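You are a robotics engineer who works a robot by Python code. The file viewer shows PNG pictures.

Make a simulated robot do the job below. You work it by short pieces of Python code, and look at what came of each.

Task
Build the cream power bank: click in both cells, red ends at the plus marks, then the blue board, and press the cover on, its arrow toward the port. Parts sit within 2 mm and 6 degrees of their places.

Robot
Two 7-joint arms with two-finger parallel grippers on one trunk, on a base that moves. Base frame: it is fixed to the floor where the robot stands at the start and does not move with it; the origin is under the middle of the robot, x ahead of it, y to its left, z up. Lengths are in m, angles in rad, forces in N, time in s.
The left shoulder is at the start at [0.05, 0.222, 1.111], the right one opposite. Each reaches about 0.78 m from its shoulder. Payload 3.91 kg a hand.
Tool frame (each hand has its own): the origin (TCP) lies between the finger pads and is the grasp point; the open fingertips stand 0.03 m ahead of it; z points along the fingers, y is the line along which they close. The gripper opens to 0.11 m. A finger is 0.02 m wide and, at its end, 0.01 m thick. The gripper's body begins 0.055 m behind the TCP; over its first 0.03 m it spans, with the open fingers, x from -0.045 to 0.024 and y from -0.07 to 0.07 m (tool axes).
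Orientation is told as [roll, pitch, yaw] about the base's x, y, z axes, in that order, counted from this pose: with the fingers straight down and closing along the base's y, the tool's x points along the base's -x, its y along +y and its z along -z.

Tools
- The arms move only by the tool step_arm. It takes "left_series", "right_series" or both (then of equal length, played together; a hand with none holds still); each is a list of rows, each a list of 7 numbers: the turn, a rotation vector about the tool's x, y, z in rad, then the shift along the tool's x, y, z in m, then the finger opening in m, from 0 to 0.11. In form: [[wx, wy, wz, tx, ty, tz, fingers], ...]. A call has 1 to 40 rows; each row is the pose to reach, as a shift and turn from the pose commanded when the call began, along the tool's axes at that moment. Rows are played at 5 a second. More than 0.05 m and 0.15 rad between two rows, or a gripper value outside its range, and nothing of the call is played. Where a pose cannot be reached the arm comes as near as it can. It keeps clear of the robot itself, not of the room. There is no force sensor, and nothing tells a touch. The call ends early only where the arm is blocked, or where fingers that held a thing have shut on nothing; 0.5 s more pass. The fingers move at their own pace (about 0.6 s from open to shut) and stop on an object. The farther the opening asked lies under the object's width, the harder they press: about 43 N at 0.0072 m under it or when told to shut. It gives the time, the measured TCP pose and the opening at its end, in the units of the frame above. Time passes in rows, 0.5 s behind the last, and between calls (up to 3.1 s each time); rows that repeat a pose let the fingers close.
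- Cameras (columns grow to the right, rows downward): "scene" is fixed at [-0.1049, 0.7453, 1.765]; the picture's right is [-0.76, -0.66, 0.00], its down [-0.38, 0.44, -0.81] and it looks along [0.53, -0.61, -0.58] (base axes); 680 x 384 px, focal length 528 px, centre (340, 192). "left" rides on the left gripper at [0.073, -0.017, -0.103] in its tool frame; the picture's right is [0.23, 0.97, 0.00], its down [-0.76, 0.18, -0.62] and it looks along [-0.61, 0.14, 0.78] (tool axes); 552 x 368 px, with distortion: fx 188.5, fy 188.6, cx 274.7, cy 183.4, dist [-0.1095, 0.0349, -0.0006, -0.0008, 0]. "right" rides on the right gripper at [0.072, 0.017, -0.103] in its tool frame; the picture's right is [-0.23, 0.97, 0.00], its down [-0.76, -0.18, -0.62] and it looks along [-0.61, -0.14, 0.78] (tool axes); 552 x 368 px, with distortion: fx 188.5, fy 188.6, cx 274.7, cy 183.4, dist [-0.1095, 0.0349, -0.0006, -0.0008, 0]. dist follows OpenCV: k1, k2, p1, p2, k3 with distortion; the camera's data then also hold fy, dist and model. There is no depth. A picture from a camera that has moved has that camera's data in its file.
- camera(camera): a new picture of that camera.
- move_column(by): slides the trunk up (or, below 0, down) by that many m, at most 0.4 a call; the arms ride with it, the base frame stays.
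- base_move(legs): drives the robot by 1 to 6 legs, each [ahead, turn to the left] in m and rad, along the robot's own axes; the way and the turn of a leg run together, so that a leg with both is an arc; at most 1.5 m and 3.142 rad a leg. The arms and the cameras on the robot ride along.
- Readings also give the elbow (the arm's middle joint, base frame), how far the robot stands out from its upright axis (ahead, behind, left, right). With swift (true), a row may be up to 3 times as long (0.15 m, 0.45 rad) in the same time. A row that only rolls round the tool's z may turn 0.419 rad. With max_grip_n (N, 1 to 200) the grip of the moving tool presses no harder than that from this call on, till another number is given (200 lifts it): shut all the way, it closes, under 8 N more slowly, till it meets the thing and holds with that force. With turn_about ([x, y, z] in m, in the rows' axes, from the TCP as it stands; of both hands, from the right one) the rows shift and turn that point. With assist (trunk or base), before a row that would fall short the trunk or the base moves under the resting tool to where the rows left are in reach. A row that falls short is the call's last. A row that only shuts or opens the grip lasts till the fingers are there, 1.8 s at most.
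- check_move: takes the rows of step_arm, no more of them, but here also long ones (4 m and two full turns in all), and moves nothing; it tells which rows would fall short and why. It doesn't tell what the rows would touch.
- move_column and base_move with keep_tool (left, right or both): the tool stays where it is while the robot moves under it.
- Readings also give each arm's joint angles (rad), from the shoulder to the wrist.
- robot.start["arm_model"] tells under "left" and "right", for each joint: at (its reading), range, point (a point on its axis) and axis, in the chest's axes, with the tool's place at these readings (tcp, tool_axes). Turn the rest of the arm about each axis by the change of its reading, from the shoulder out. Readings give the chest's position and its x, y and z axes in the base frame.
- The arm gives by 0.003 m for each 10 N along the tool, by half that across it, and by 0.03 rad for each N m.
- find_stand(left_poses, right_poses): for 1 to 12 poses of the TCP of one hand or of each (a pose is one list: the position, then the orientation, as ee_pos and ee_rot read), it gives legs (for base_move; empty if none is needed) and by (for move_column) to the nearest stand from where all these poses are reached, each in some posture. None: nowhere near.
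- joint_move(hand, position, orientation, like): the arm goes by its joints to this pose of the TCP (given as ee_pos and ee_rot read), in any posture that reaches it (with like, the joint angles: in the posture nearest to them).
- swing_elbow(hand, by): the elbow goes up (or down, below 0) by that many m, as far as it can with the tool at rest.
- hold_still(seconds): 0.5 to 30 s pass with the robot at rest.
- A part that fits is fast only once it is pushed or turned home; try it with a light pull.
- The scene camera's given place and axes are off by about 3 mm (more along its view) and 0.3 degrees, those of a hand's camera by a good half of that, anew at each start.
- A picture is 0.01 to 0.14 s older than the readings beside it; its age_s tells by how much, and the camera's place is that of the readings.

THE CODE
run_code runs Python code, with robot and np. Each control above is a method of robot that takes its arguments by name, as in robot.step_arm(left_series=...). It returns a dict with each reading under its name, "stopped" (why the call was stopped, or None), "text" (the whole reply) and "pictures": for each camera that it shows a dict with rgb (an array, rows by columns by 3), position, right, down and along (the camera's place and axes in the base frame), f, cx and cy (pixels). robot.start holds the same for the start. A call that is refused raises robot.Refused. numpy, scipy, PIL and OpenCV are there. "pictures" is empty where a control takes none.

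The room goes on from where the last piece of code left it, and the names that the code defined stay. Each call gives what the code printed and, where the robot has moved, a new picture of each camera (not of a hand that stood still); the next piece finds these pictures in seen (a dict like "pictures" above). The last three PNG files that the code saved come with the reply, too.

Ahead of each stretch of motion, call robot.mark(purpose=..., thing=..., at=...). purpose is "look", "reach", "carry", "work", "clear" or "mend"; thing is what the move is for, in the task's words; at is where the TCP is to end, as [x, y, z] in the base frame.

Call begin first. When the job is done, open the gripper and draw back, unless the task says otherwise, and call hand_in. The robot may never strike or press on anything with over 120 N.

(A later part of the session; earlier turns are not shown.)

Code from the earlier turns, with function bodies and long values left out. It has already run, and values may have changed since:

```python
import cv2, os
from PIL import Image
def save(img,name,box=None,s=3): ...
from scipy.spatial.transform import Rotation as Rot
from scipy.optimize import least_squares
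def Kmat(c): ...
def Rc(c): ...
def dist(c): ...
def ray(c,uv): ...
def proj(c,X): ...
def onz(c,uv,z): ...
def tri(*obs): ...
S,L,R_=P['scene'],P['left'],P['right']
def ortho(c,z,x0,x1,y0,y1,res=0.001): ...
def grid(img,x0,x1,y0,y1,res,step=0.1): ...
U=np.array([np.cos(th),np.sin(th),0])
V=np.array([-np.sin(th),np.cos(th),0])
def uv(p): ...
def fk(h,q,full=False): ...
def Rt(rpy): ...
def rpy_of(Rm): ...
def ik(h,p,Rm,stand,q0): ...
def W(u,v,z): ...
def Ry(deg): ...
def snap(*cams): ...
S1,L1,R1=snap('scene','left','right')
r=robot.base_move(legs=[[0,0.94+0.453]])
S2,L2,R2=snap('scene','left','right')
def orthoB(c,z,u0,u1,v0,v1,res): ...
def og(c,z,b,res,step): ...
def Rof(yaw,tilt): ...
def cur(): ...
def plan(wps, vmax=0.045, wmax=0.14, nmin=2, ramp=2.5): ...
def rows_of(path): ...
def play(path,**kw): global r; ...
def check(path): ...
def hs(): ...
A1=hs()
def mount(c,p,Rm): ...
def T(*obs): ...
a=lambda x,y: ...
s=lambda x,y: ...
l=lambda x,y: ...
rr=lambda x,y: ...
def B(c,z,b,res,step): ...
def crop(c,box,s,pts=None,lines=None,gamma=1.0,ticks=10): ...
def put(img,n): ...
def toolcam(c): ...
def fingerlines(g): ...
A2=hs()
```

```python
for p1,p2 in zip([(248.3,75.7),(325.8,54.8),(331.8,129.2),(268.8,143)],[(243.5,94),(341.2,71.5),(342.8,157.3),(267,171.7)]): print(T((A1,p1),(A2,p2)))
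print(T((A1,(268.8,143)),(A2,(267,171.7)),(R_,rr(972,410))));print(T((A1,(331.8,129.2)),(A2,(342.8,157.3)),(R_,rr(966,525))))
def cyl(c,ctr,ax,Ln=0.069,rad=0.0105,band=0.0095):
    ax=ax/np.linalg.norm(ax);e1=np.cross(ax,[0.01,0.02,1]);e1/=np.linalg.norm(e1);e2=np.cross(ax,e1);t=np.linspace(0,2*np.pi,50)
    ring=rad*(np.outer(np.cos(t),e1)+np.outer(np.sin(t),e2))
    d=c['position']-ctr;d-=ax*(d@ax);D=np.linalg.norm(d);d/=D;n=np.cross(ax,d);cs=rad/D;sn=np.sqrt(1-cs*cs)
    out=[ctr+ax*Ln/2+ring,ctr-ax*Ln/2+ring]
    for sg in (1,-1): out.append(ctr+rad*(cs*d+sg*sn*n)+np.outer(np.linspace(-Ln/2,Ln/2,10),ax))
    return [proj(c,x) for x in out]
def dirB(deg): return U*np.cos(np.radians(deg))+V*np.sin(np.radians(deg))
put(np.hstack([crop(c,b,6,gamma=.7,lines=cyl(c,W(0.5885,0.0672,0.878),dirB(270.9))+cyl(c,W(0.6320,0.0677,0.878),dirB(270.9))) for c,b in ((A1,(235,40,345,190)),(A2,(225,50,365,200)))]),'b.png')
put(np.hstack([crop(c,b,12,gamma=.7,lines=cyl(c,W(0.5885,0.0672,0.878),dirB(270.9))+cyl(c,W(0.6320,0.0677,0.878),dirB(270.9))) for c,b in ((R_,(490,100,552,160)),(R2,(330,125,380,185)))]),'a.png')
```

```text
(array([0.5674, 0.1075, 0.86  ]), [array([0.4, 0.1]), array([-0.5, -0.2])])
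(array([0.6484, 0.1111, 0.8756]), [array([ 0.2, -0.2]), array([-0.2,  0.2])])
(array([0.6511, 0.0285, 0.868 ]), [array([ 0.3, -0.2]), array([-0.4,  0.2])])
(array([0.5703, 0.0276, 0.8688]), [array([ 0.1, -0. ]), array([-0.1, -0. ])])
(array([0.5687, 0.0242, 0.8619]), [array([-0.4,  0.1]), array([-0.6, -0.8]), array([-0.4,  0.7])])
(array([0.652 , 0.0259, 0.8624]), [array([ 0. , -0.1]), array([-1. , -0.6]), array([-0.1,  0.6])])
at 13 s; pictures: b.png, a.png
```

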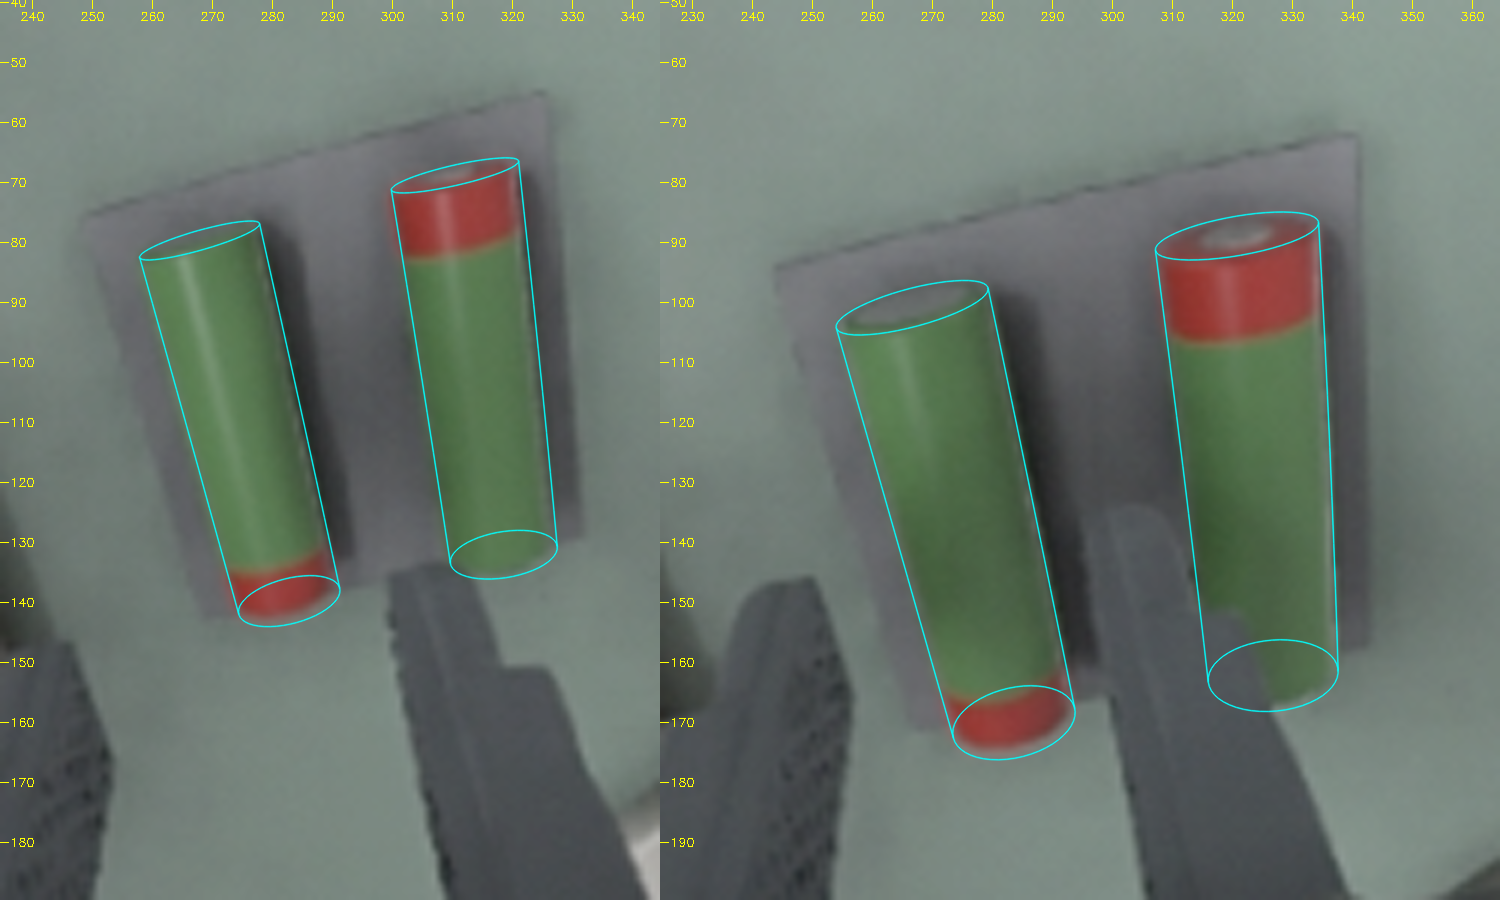

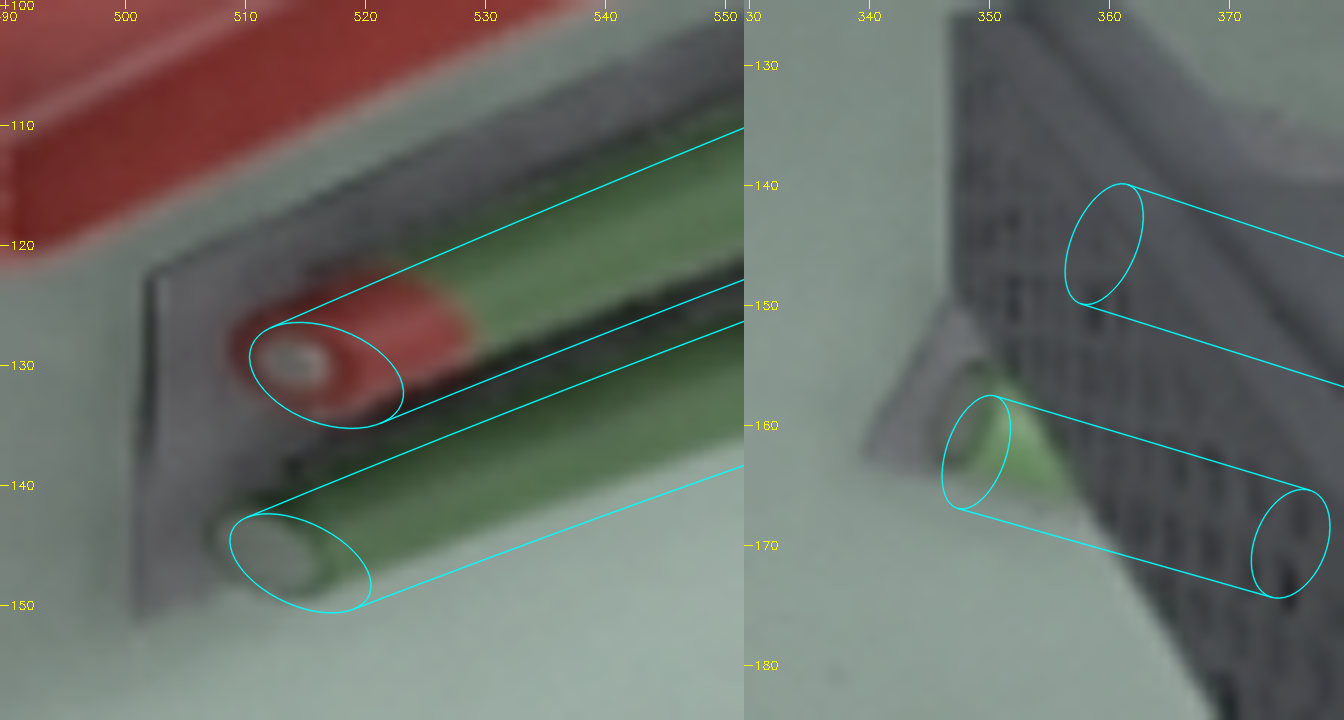

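```python
play(plan([(0.5876,0.066,0.9012,270.7,0.034)]));A3=hs()
print(mount(A3,A3['cp'],A3['cR']))
put(np.hstack([crop(c,b,6,gamma=.7,lines=cyl(c,W(0.588,0.066,0.8745),dirB(270.7))+cyl(c,W(0.6325,0.0665,0.8745),dirB(270.7))) for c,b in ((A3,(225,65,375,215)),(A2,(225,50,365,200)))]),'b.png')
put(crop(A3,(225,65,375,215),8,gamma=.7),'a.png')
```

```text
t 13.5 stopped None cmd [  0.5876   0.066    0.9012 270.7      0.034    0.       0.    ] err mm uvz [ 0.8 -0.6 -0.5] rot mrad [-0.   1.  -0.3] gap 0.0328 q [1.719, 0.168, -1.874, 1.264, -1.34, 1.353, -0.003] chest [0.2043, -0.098, 1.1105]
(array([ 0.0712,  0.0161, -0.1026]), [[-0.2267, 0.974, 0.0014], [-0.762, -0.1766, -0.6229], [-0.6065, -0.1423, 0.7822]])
at 14 s; pictures: scene, right, b.png, a.png
```

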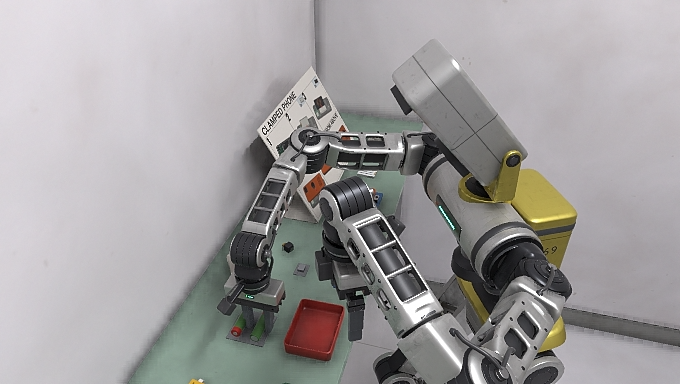

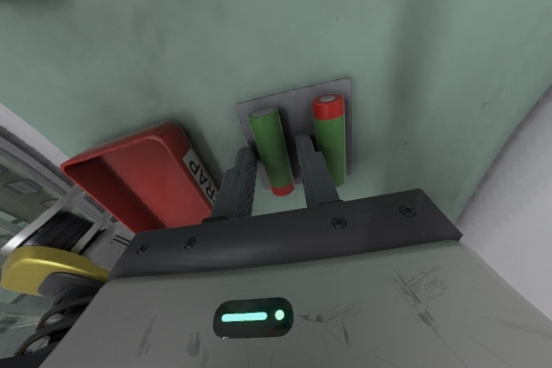

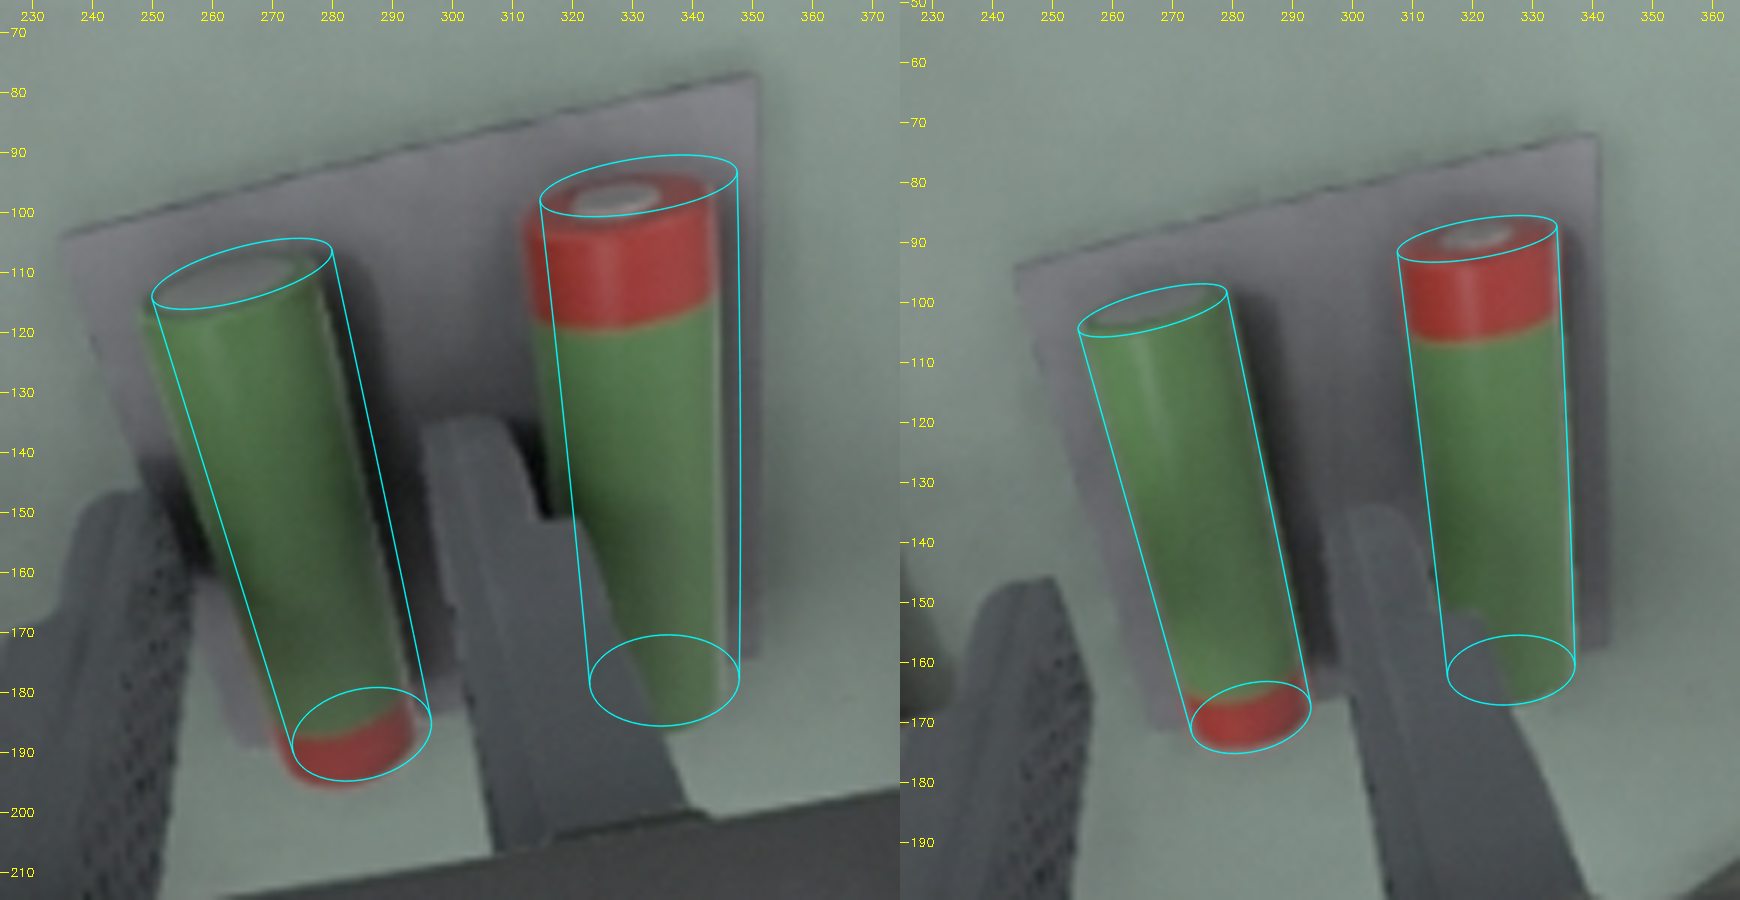

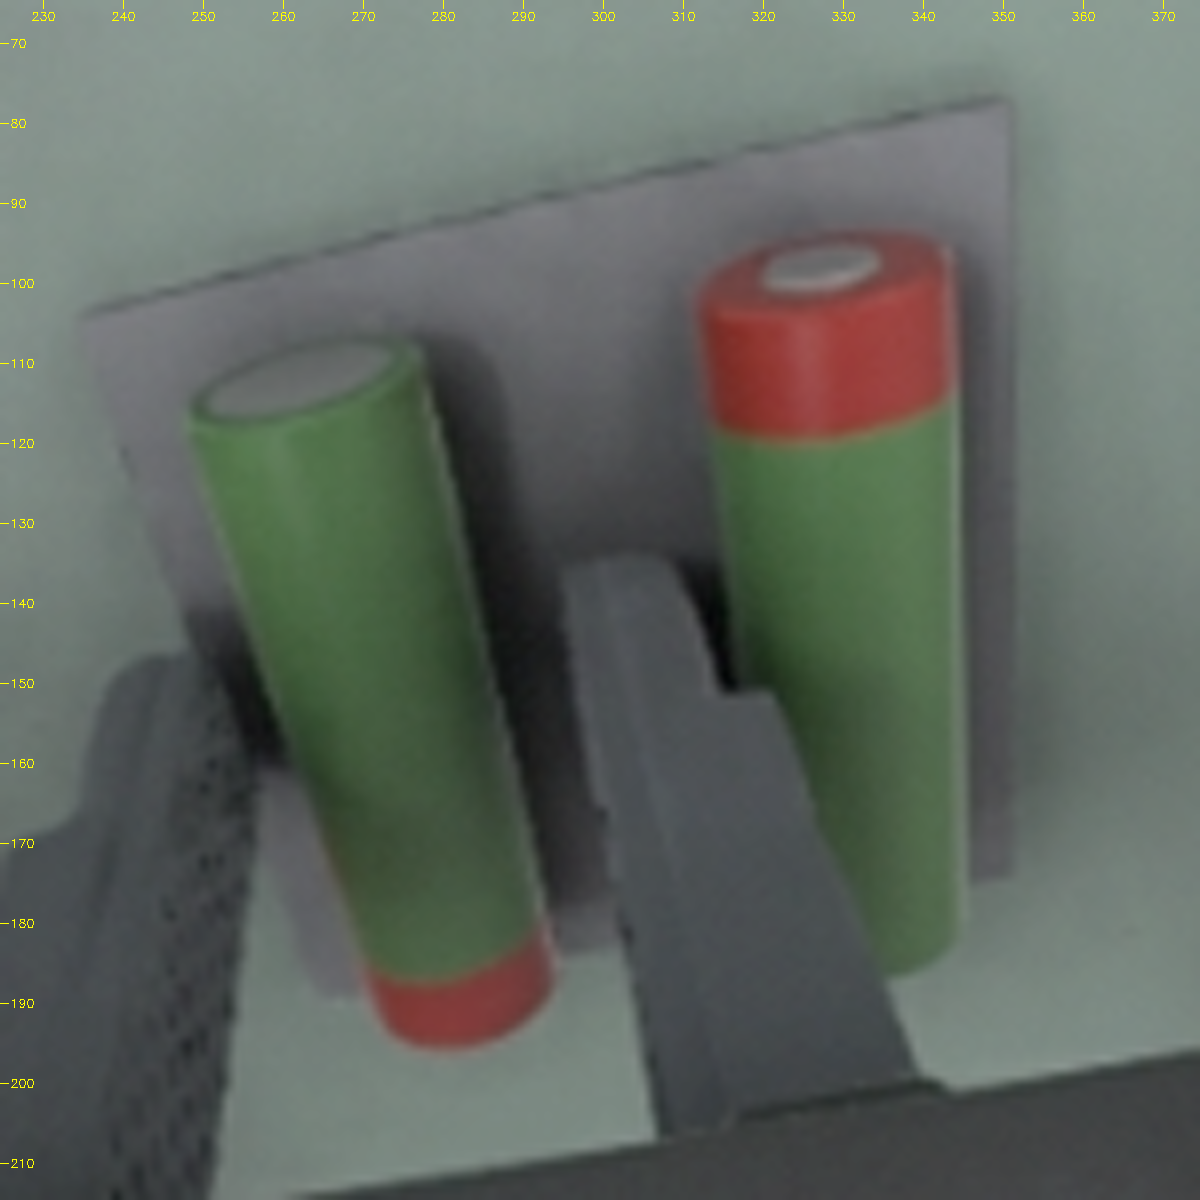

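```python
MP=np.array([0.0723,0.0168,-0.1032]);MR=Rot.from_matrix(np.array([[-0.2272,0.9738,0.0],[-0.7615,-0.1777,-0.6233],[-0.6070,-0.1416,0.7820]])).as_matrix()
DM=np.zeros(6)
def cc(c,dm=None,dp=None):
    dm=DM if dm is None else dm
    d=dict(c);p=c['cp'];Rm=c['cR']
    if dp is not None: p=p+dp[:3];Rm=Rot.from_rotvec(dp[3:]).as_matrix()@Rm
    d['position']=p+Rm@(MP+dm[:3]);d['right'],d['down'],d['along']=MR@Rot.from_rotvec(dm[3:]).as_matrix().T@Rm.T;return d
def toolcam(c,dm=None):
    d=dict(c);d['cp']=np.zeros(3);d['cR']=np.eye(3);return cc(d,dm)
o1=[(248.3,75.7),(325.8,54.8),(331.8,129.2),(268.8,143),(309.8,68.5)];o2=[(243.5,94),(341.2,71.5),(342.8,157.3),(267,171.7),(320.6,88.9)];o3=[(234.3,103.9),(351.4,76.3),(351.2,174.2),(264.8,189.6),(327.3,98.2)]
for p1,p2,p3 in zip(o1,o2,o3): print(T((cc(A1),p1),(cc(A2),p2),(cc(A3),p3)))
```

```text
(array([0.5687, 0.1089, 0.8696]), [array([ 0.5, -0.3]), array([-1.1,  0.7]), array([ 0.5, -0.5])])
(array([0.6492, 0.1101, 0.8695]), [array([0.2, 0.1]), array([-1.1,  0.4]), array([ 1.1, -0.7])])
(array([0.6499, 0.0297, 0.8701]), [array([ 0.3, -0.2]), array([-0.7,  0.5]), array([ 0.5, -0.3])])
(array([0.57  , 0.0283, 0.8696]), [array([ 0.1, -0.1]), array([-0.4,  0.1]), array([ 0.3, -0.1])])
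(array([0.6299, 0.103 , 0.8826]), [array([-0.,  0.]), array([-0.8,  0.6]), array([ 1.1, -0.8])])
at 14 s; pictures: none, as the robot has not moved
```

```python
from scipy.ndimage import map_coordinates, gaussian_filter
def samp(img,p): return np.stack([map_coordinates(img[...,k],[p[...,1],p[...,0]],order=1,mode='nearest') for k in range(img.shape[2])],-1)
def find_edges(img,pl,rng=2.5,sign=0):
    t=np.gradient(pl,axis=0);t/=np.linalg.norm(t,axis=1,keepdims=True);n=np.c_[-t[:,1],t[:,0]]
    s=np.arange(-rng,rng+.01,0.1)
    Q=pl[:,None]+s[None,:,None]*n[:,None]
    g=0
    for o in (-.7,0,.7): g=g+samp(img,Q+.7*n[:,None]+o*t[:,None])-samp(img,Q-.7*n[:,None]+o*t[:,None])
    g=np.linalg.norm(g,axis=-1)/3 if sign==0 else sign*g.mean(-1)/3
    k=g.argmax(1);ok=(k>0)&(k<len(s)-1)
    return Q[np.arange(len(pl)),k],n,g.max(1)*ok
def feat_chroma(c):
    x=c['rgb'].astype(float);return gaussian_filter((x[...,1]-x[...,0])[...,None],(.6,.6,0))
def feat_rgb(c): return gaussian_filter(c['rgb'].astype(float),(.5,.5,0))
def fit_edges(curves,x0,prior=None,its=(3,2,1.5),thr=4,verbose=True):
    x=np.array(x0,float)
    for rng in its:
        E=[find_edges(cu[0],cu[1],rng,cu[2] if len(cu)>2 else 0) for cu in curves(x)]
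        def f(x):
            res=[(((cu[1]-e)*n).sum(1)*(w>thr)) for cu,(e,n,w) in zip(curves(x),E)]
            return np.concatenate(res+([prior(x)] if prior else []))
        sol=least_squares(f,x,loss='soft_l1',f_scale=0.5,x_scale='jac',diff_step=None);x=sol.x
    sd=np.sqrt(np.diag(np.linalg.pinv(sol.jac.T@sol.jac)))
    if verbose: print('rms',np.sqrt(np.mean(sol.fun**2)).round(2))
    return x,sd,E
def cylcurves(c,ctr,ax,Ln,rad,band,sides=(-.45,.3),ends=True):
    # ax points to the red end
    ax=ax/np.linalg.norm(ax);d=c['position']-ctr;d=d-ax*(d@ax);D=np.linalg.norm(d);d/=D;n=np.cross(ax,d);cs=rad/D;sn=np.sqrt(1-cs*cs)
    t=np.linspace(-1,1,12);arc=rad*(np.outer(np.cos(t),d)+np.outer(np.sin(t),n))
    out={'band':ctr+ax*(Ln/2-band)+arc,'plus':ctr+ax*Ln/2+arc,'minus':ctr-ax*Ln/2+arc}
    for sg in (1,-1): out['s%d'%sg]=ctr+rad*(cs*d+sg*sn*n)+np.outer(np.linspace(sides[0]*Ln,sides[1]*Ln,20),ax)
    return {k:proj(c,v) for k,v in out.items()}
FA=[feat_chroma(c) for c in (A1,A2,A3)]
def curves(x):
    out=[]
    for i,c in enumerate((A1,A2,A3)):
        c=cc(c,dp=np.r_[x[9+3*i:12+3*i]*1e-3,0,0,0])
        k=cylcurves(c,W(*x[:3]*1e-3),dirB(x[3]),*x[4:7]*1e-3);out+=[(FA[i],v) for v in k.values()]
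        k=cylcurves(c,W(x[7]*1e-3,x[8]*1e-3,x[2]*1e-3),-dirB(x[3]),*x[4:7]*1e-3,sides=(-.1,.3));out+=[(FA[i],k[n]) for n in ('band','s1','s-1')]
    return out
x,sd,E=fit_edges(curves,[587.5,68,880,270.7,67,10,10,631,68]+[0]*9,prior=lambda x:x[9:]/0.2,its=(4,3,2))
print(x.round(2),sd.round(2))
```

```text
rms 0.36
[587.54  69.2  879.35 270.97  67.21  10.01   9.37 630.44  67.88   0.07   0.    -0.02  -0.79  -0.52   0.05   0.04   0.42  -0.03] [0.23 0.6  1.54 0.26 0.72 0.12 0.33 0.41 0.66 0.21 0.2  0.2  0.23 0.35 0.22 0.19 0.4  0.21]
at 14 s; pictures: none, as the robot has not moved
```

```python
R2['cp']=np.array([0.5668,0.0775,1.1148]);R2['cR']=Rt([0,0,0.9505])
ims=[]
for c in (cc(A1),cc(A2),cc(A3),cc(R2),L2,L,S1):
    ims.append(og(c,0.865,(0.37,0.43,-0.25,0.35),0.0004,0.02))
put(np.vstack(ims),'a.png')
put(np.hstack([og(c,0.8695,(0.55,0.67,0.0,0.12),0.0003,0.01) for c in (cc(A1),cc(R2),L2,R_)]),'b.png')
```

```text
at 14 s; pictures: a.png, b.png
```

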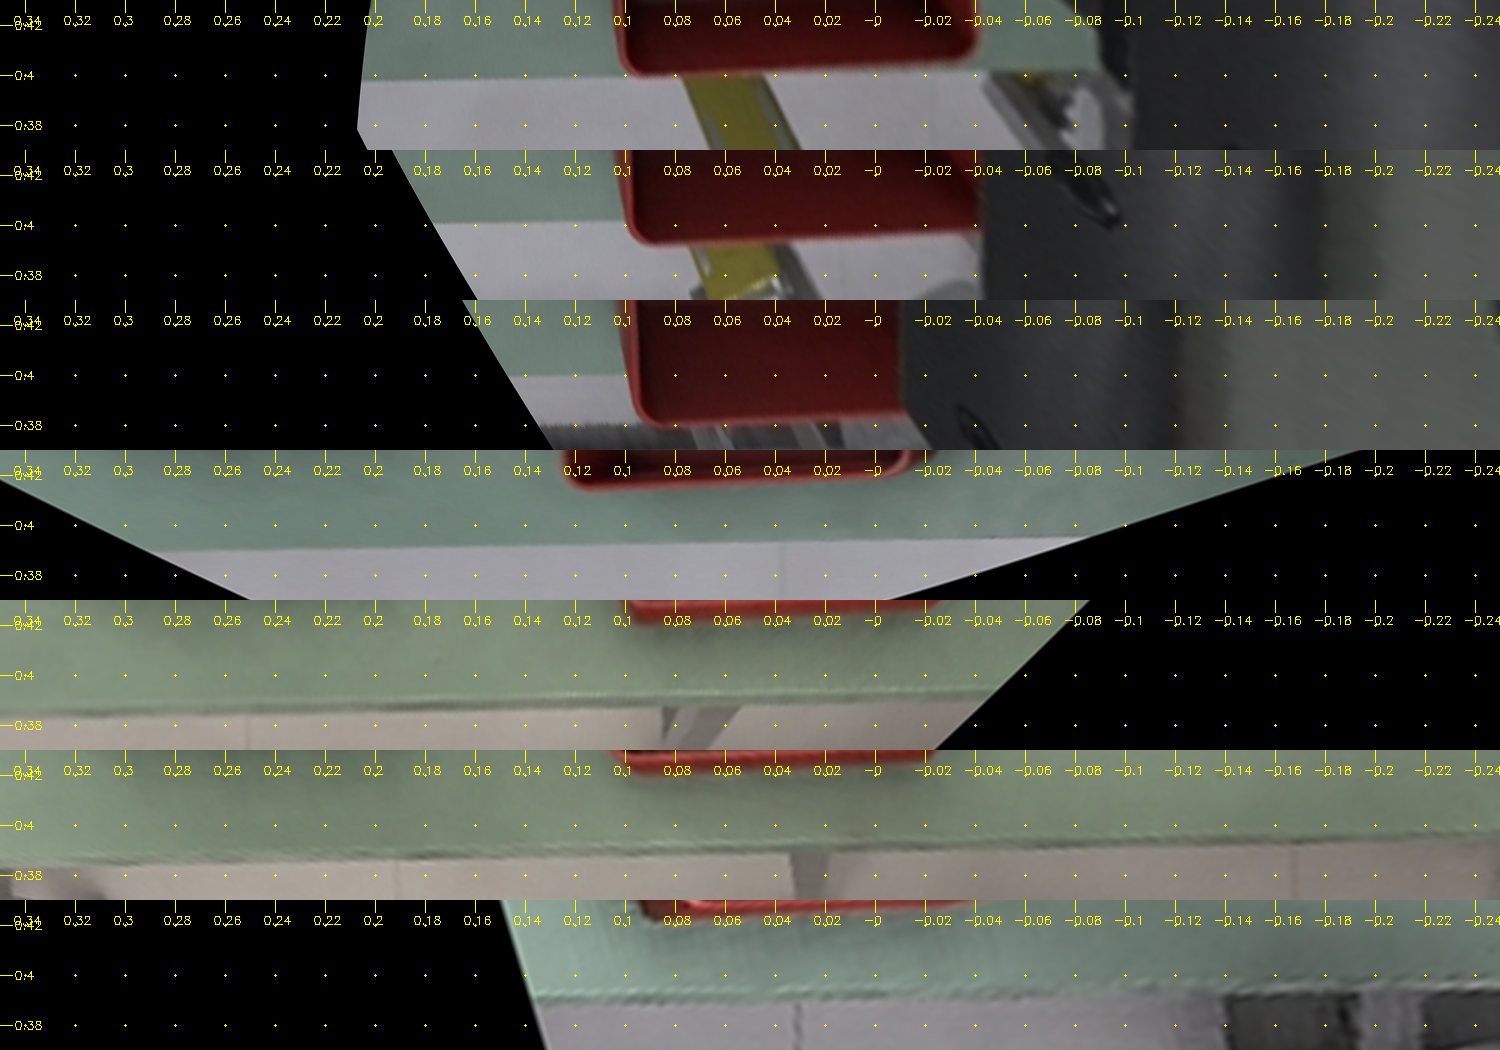

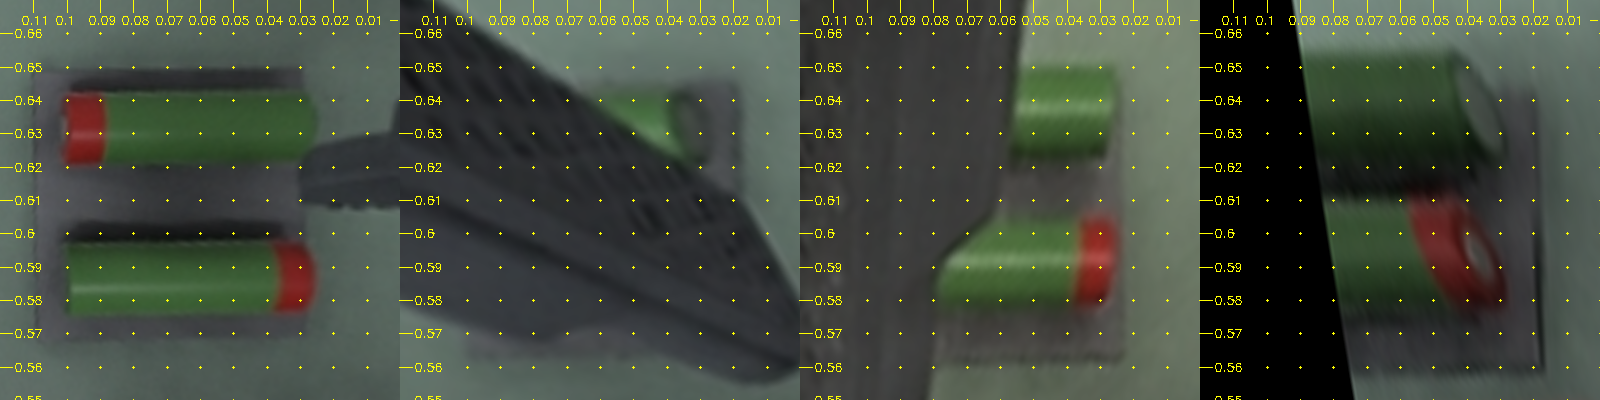

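```python
put(crop(R2,(160,10,480,200),5,gamma=.7),'a.png')
put(crop(A1,(60,0,400,210),5,gamma=.7),'b.png')
put(crop(R_,(260,60,552,220),6,gamma=.7),'c.png')
```

```text
at 14 s; pictures: a.png, b.png, c.png
```

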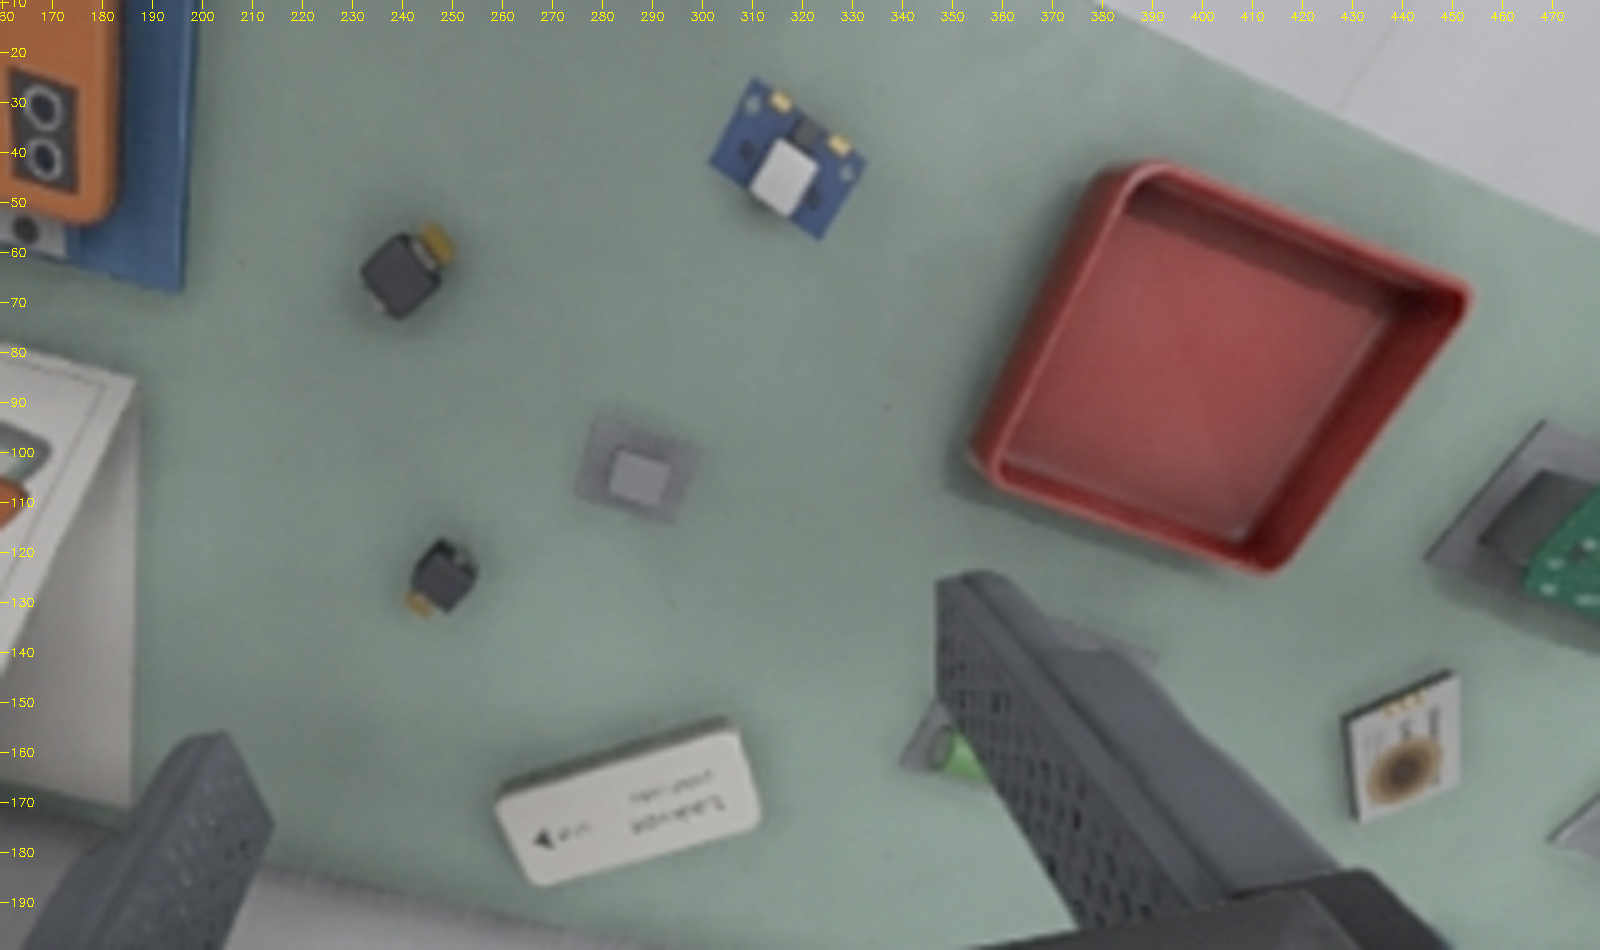

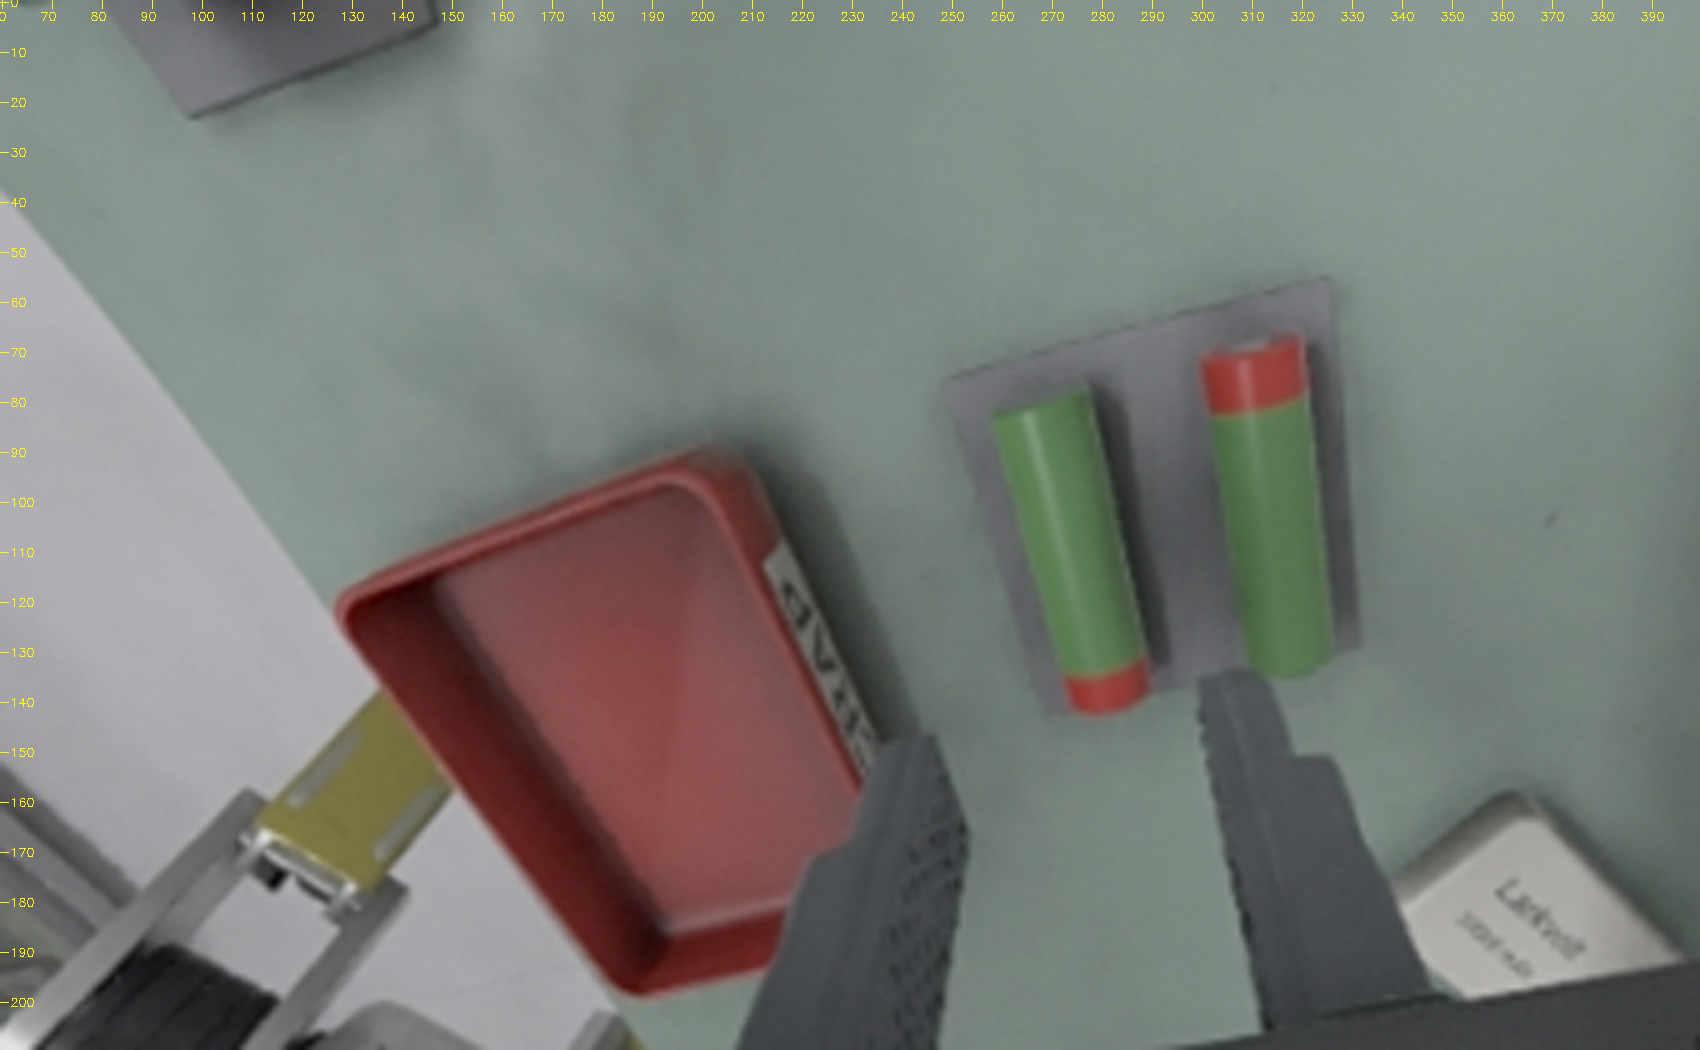

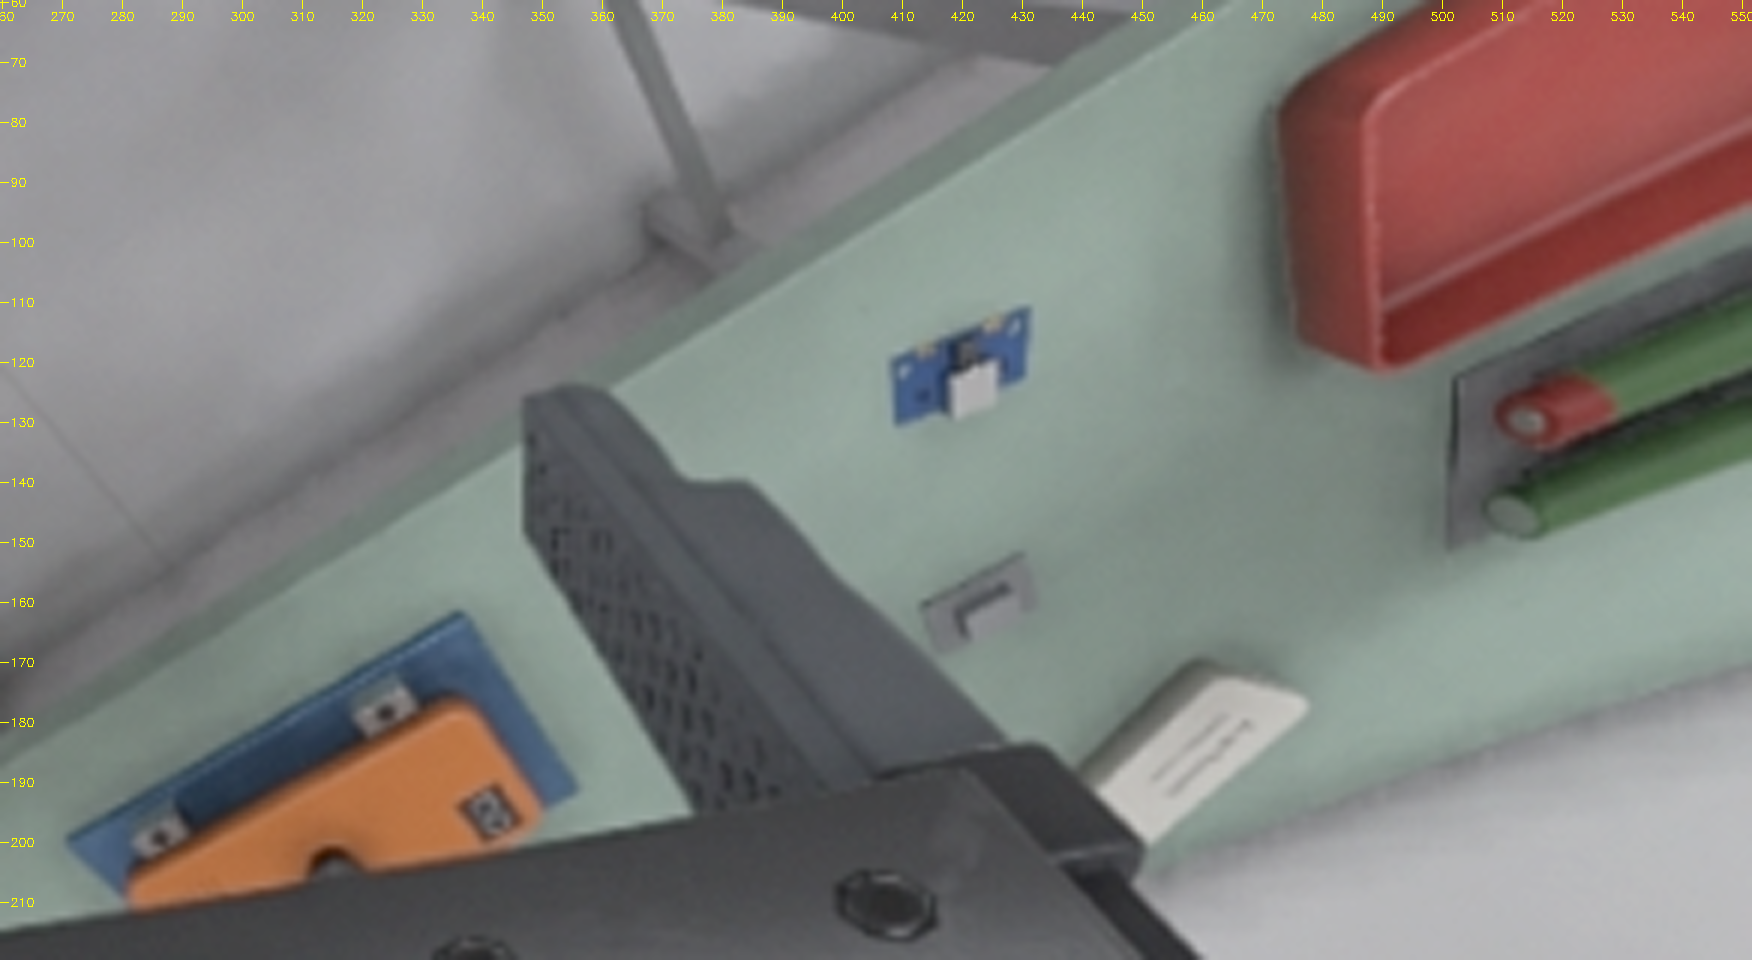

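```python
def px(box,s): return lambda X,Y:(box[0]+(X+.5)/s-.5,box[1]+(Y+.5)/s-.5)
R_['cp']=np.array([0.3542,-0.1930,1.1150]);R_['cR']=Rt([-0.0003,-0.001,-0.001])
f2=px((160,10),5);f0=px((260,60),6);f1=px((60,0),5)
OBS={'R2':(R2,{k:f2(*v) for k,v in dict(b1=(753,77),b2=(868,157),b3=(822,241),b4=(708,162),g1=(594,412),g2=(705,446),g3=(673,524),g4=(574,494),p2=(900,768),p0=(1160,655),q1=(1544,420),q2=(1425,557),bl=(183,293),t1=(677,815),t2=(672,787)).items()}),
'R_':(R_,{k:f0(*v) for k,v in dict(b1=(891,357),b2=(1032,306),b3=(1026,378),b4=(895,427),g1=(919,604),g2=(1024,554),g3=(1040,606),g4=(939,657),p3=(1457,378),p2=(1451,550),bl=(578,790),t1=(1213,759),t2=(1190,747)).items()}),
'A1':(A1,{**{k:f1(*v) for k,v in dict(q1=(191,118),q2=(438,25),t1=(1541,920),t2=(1495,946)).items()},**{'p%d'%i:o1[i] for i in range(5)}}),
'A2':(A2,{'p%d'%i:o2[i] for i in range(5)}),'A3':(A3,{'p%d'%i:o3[i] for i in range(5)})}
def BA(OBS,sm=(.002,.003),sp=(.0005,.0015),spx=0.4,fing=True):
    names=sorted({k for c,o in OBS.values() for k in o});cs=list(OBS)
    X0=np.array([tri(*[(cc(c),o[n]) for c,o in OBS.values() if n in o])[0] for n in names])
    def f(x):
        dm=x[:6];dp=x[6:6+6*len(cs)].reshape(-1,6);X=x[6+6*len(cs):].reshape(-1,3);res=[dm[:3]/sm[0],dm[3:]/sm[1],dp[:,:3].ravel()/sp[0],dp[:,3:].ravel()/sp[1]]
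        for i,k in enumerate(cs):
            c,o=OBS[k];res.append(((proj(cc(c,dm,dp[i]),X[[names.index(n) for n in o]])-np.array(list(o.values())))/spx).ravel())
        return np.concatenate(res)
    sol=least_squares(f,np.r_[np.zeros(6+6*len(cs)),X0.ravel()],x_scale=1e-3);x=sol.x;sd=np.sqrt(np.diag(np.linalg.inv(sol.jac.T@sol.jac)))
    print('chi2',(2*sol.cost).round(1),'dof',len(sol.fun)-len(x),'dm',(x[:6]*1e3).round(2),(sd[:6]*1e3).round(2))
    for i,k in enumerate(cs): print(k,(x[6+6*i:12+6*i]*1e3).round(2))
    X=x[6+6*len(cs):].reshape(-1,3);SD=sd[6+6*len(cs):].reshape(-1,3)
    for n,p,s_ in zip(names,X,SD): print(n,np.round([p@U*1e3,p@V*1e3,p[2]*1e3],1),(s_*1e3).round(1))
    return x[:6],dict(zip(names,X))
dm,X=BA(OBS)
```

```text
chi2 29.5 dof 40 dm [-1.85 -0.48  0.01  1.68  0.65 -1.56] [1.07 0.83 2.   1.76 2.42 2.13]
R2 [ 0.12  0.05  0.07 -0.24 -0.49  0.09]
R_ [-0.13  0.1  -0.14  0.13  0.82  0.19]
A1 [ 0.38 -0.28  0.66 -0.44 -0.74  0.15]
A2 [-0.62 -0.49  0.02 -0.24  0.39  0.25]
A3 [ 0.23  0.61 -0.61  0.26  0.14 -0.29]
b1 [ 444.1 -136.9  860.4] [0.9 0.9 2.5]
b2 [451.6 -94.9 864.3] [0.8 0.9 2.5]
b3 [477.6 -99.4 862.9] [0.8 1.  2.6]
b4 [ 468.9 -142.4  862.5] [0.9 0.9 2.6]
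bl [ 554.2 -296.9  865.2] [1.4 0.9 2.8]
g1 [ 551.7 -152.4  861.8] [1.  1.  2.8]
g2 [ 550.5 -112.2  863.9] [1.  1.1 2.8]
g3 [ 580.5 -111.9  863.9] [1.1 1.2 2.9]
g4 [ 581.3 -151.   863.6] [1.1 1.1 2.9]
p0 [566.2 105.6 861.3] [0.8 0.8 2.5]
p1 [649.9 107.5 864. ] [1.4 0.9 4.4]
p2 [651.2  23.8 863.4] [0.6 0.7 2.3]
p3 [568.   21.8 862.5] [0.6 0.7 2.3]
p4 [630. 100. 877.] [1.1 1.  4.1]
q1 [438.5 184.6 861.3] [1.4 1.1 2.5]
q2 [492.9 185.5 860.6] [1.2 1.1 2.7]
t1 [697.4 -66.2 876.8] [0.8 0.7 2.3]
t2 [684.2 -73.7 876.4] [0.7 0.7 2.3]
at 14 s; pictures: none, as the robot has not moved
```

```python
play(plan([(0.5868,0.065,0.9002,270.9,0.0)]),max_grip_n=20)
A4=hs()
put(crop(A4,(215,65,365,215),8,gamma=.7),'a.png')
```

```text
t 15.0 stopped None cmd [  0.5868   0.065    0.9002 270.9      0.       0.       0.    ] err mm uvz [ 1.7 -0.3 -0.1] rot mrad [-0.   1.  -1.8] gap 0.0199 q [1.719, 0.171, -1.874, 1.272, -1.342, 1.353, 0.0] chest [0.2043, -0.098, 1.1105]
at 15 s; pictures: scene, right, a.png
```

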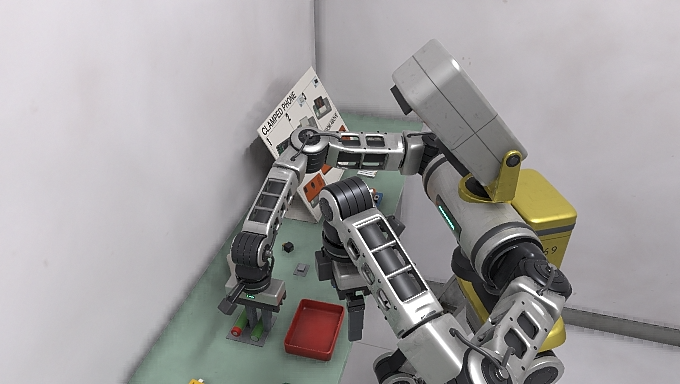

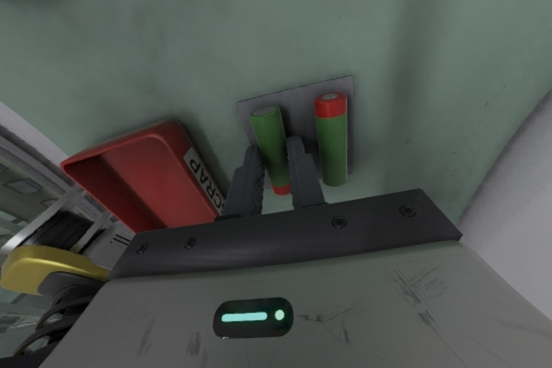

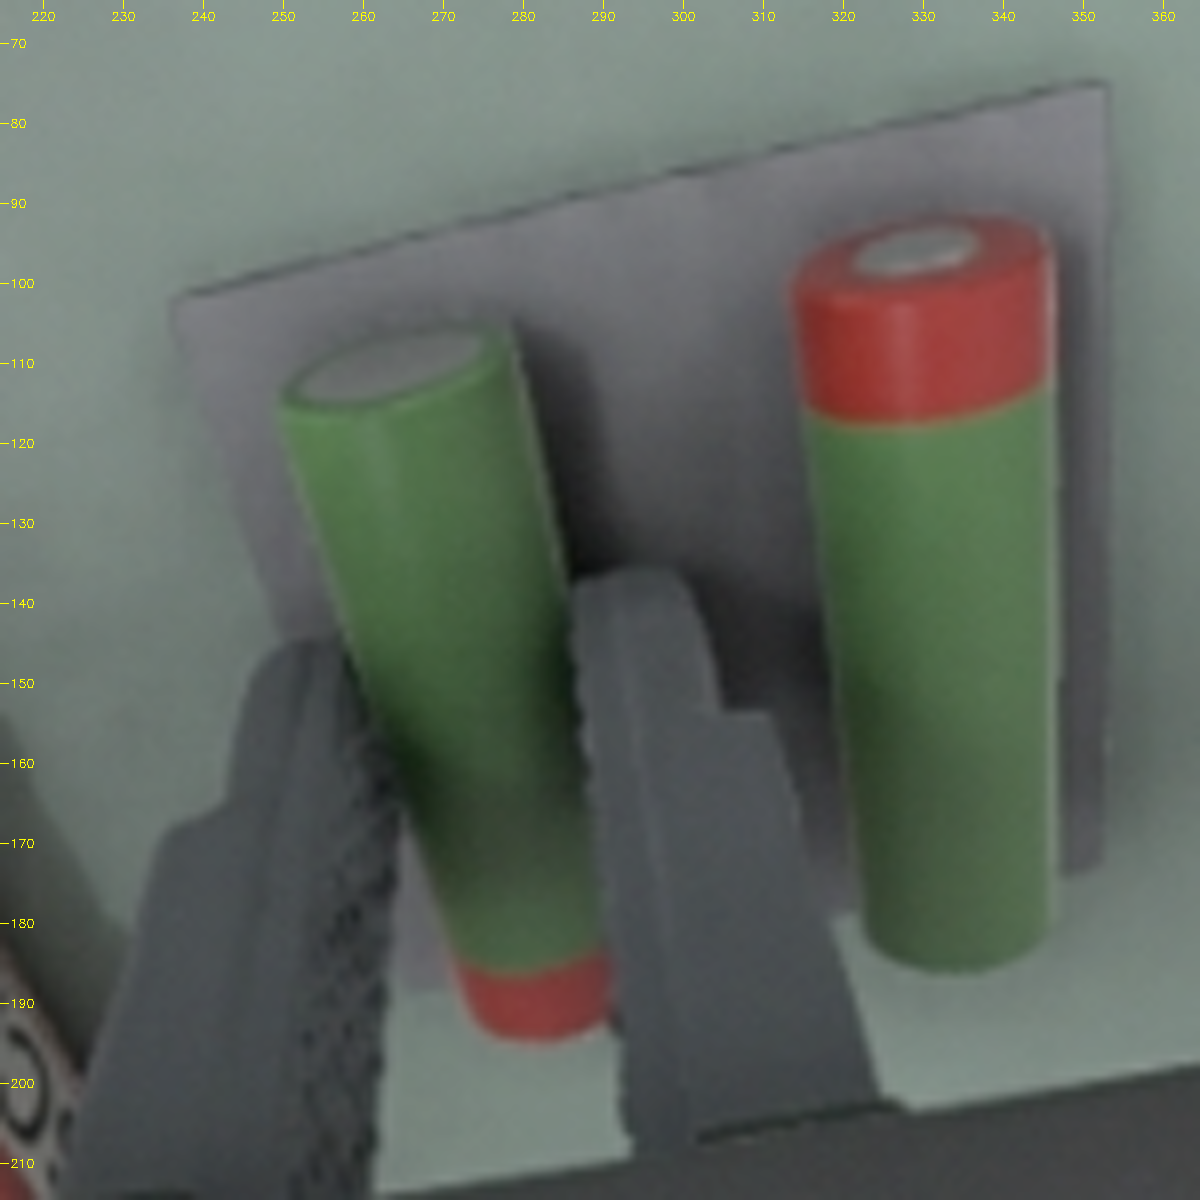

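```python
DM=np.array([-0.0008,-0.0005,0,0.001,0,-0.001])
robot.mark(purpose='carry',thing='cell',at=list(W(0.555,-0.73,0.91)))
play(plan([(0.5868,0.065,0.915),(0.58,0.05,0.95)]));A5=hs()
put(np.hstack([crop(c,(225,85,325,215),7,gamma=.7) for c in (A4,A5)]),'a.png')
put(np.hstack([og(c,0.872,(0.42,0.66,-0.86,-0.58),0.0005,0.02) for c in (S1,S2,L)]),'b.png')
print(T((L,(112.5,177.3)),(L1,(244,108)),(R1,(482,78))))
```

```text
t 16.1 stopped None cmd [  0.58   0.05   0.95 270.9    0.     0.     0.  ] err mm uvz [ 0.  -0.6  0.8] rot mrad [ 2.   1.  -1.8] gap 0.0199 q [1.829, 0.23, -1.855, 1.374, -1.274, 1.407, 0.03] chest [0.2043, -0.0981, 1.1103]
(array([ 0.4996, -0.3909,  0.9048]), [array([-0.4,  0.5]), array([ 0.6, -0.5]), array([-1.2,  0.2])])
at 16 s; pictures: scene, right, a.png, b.png
```

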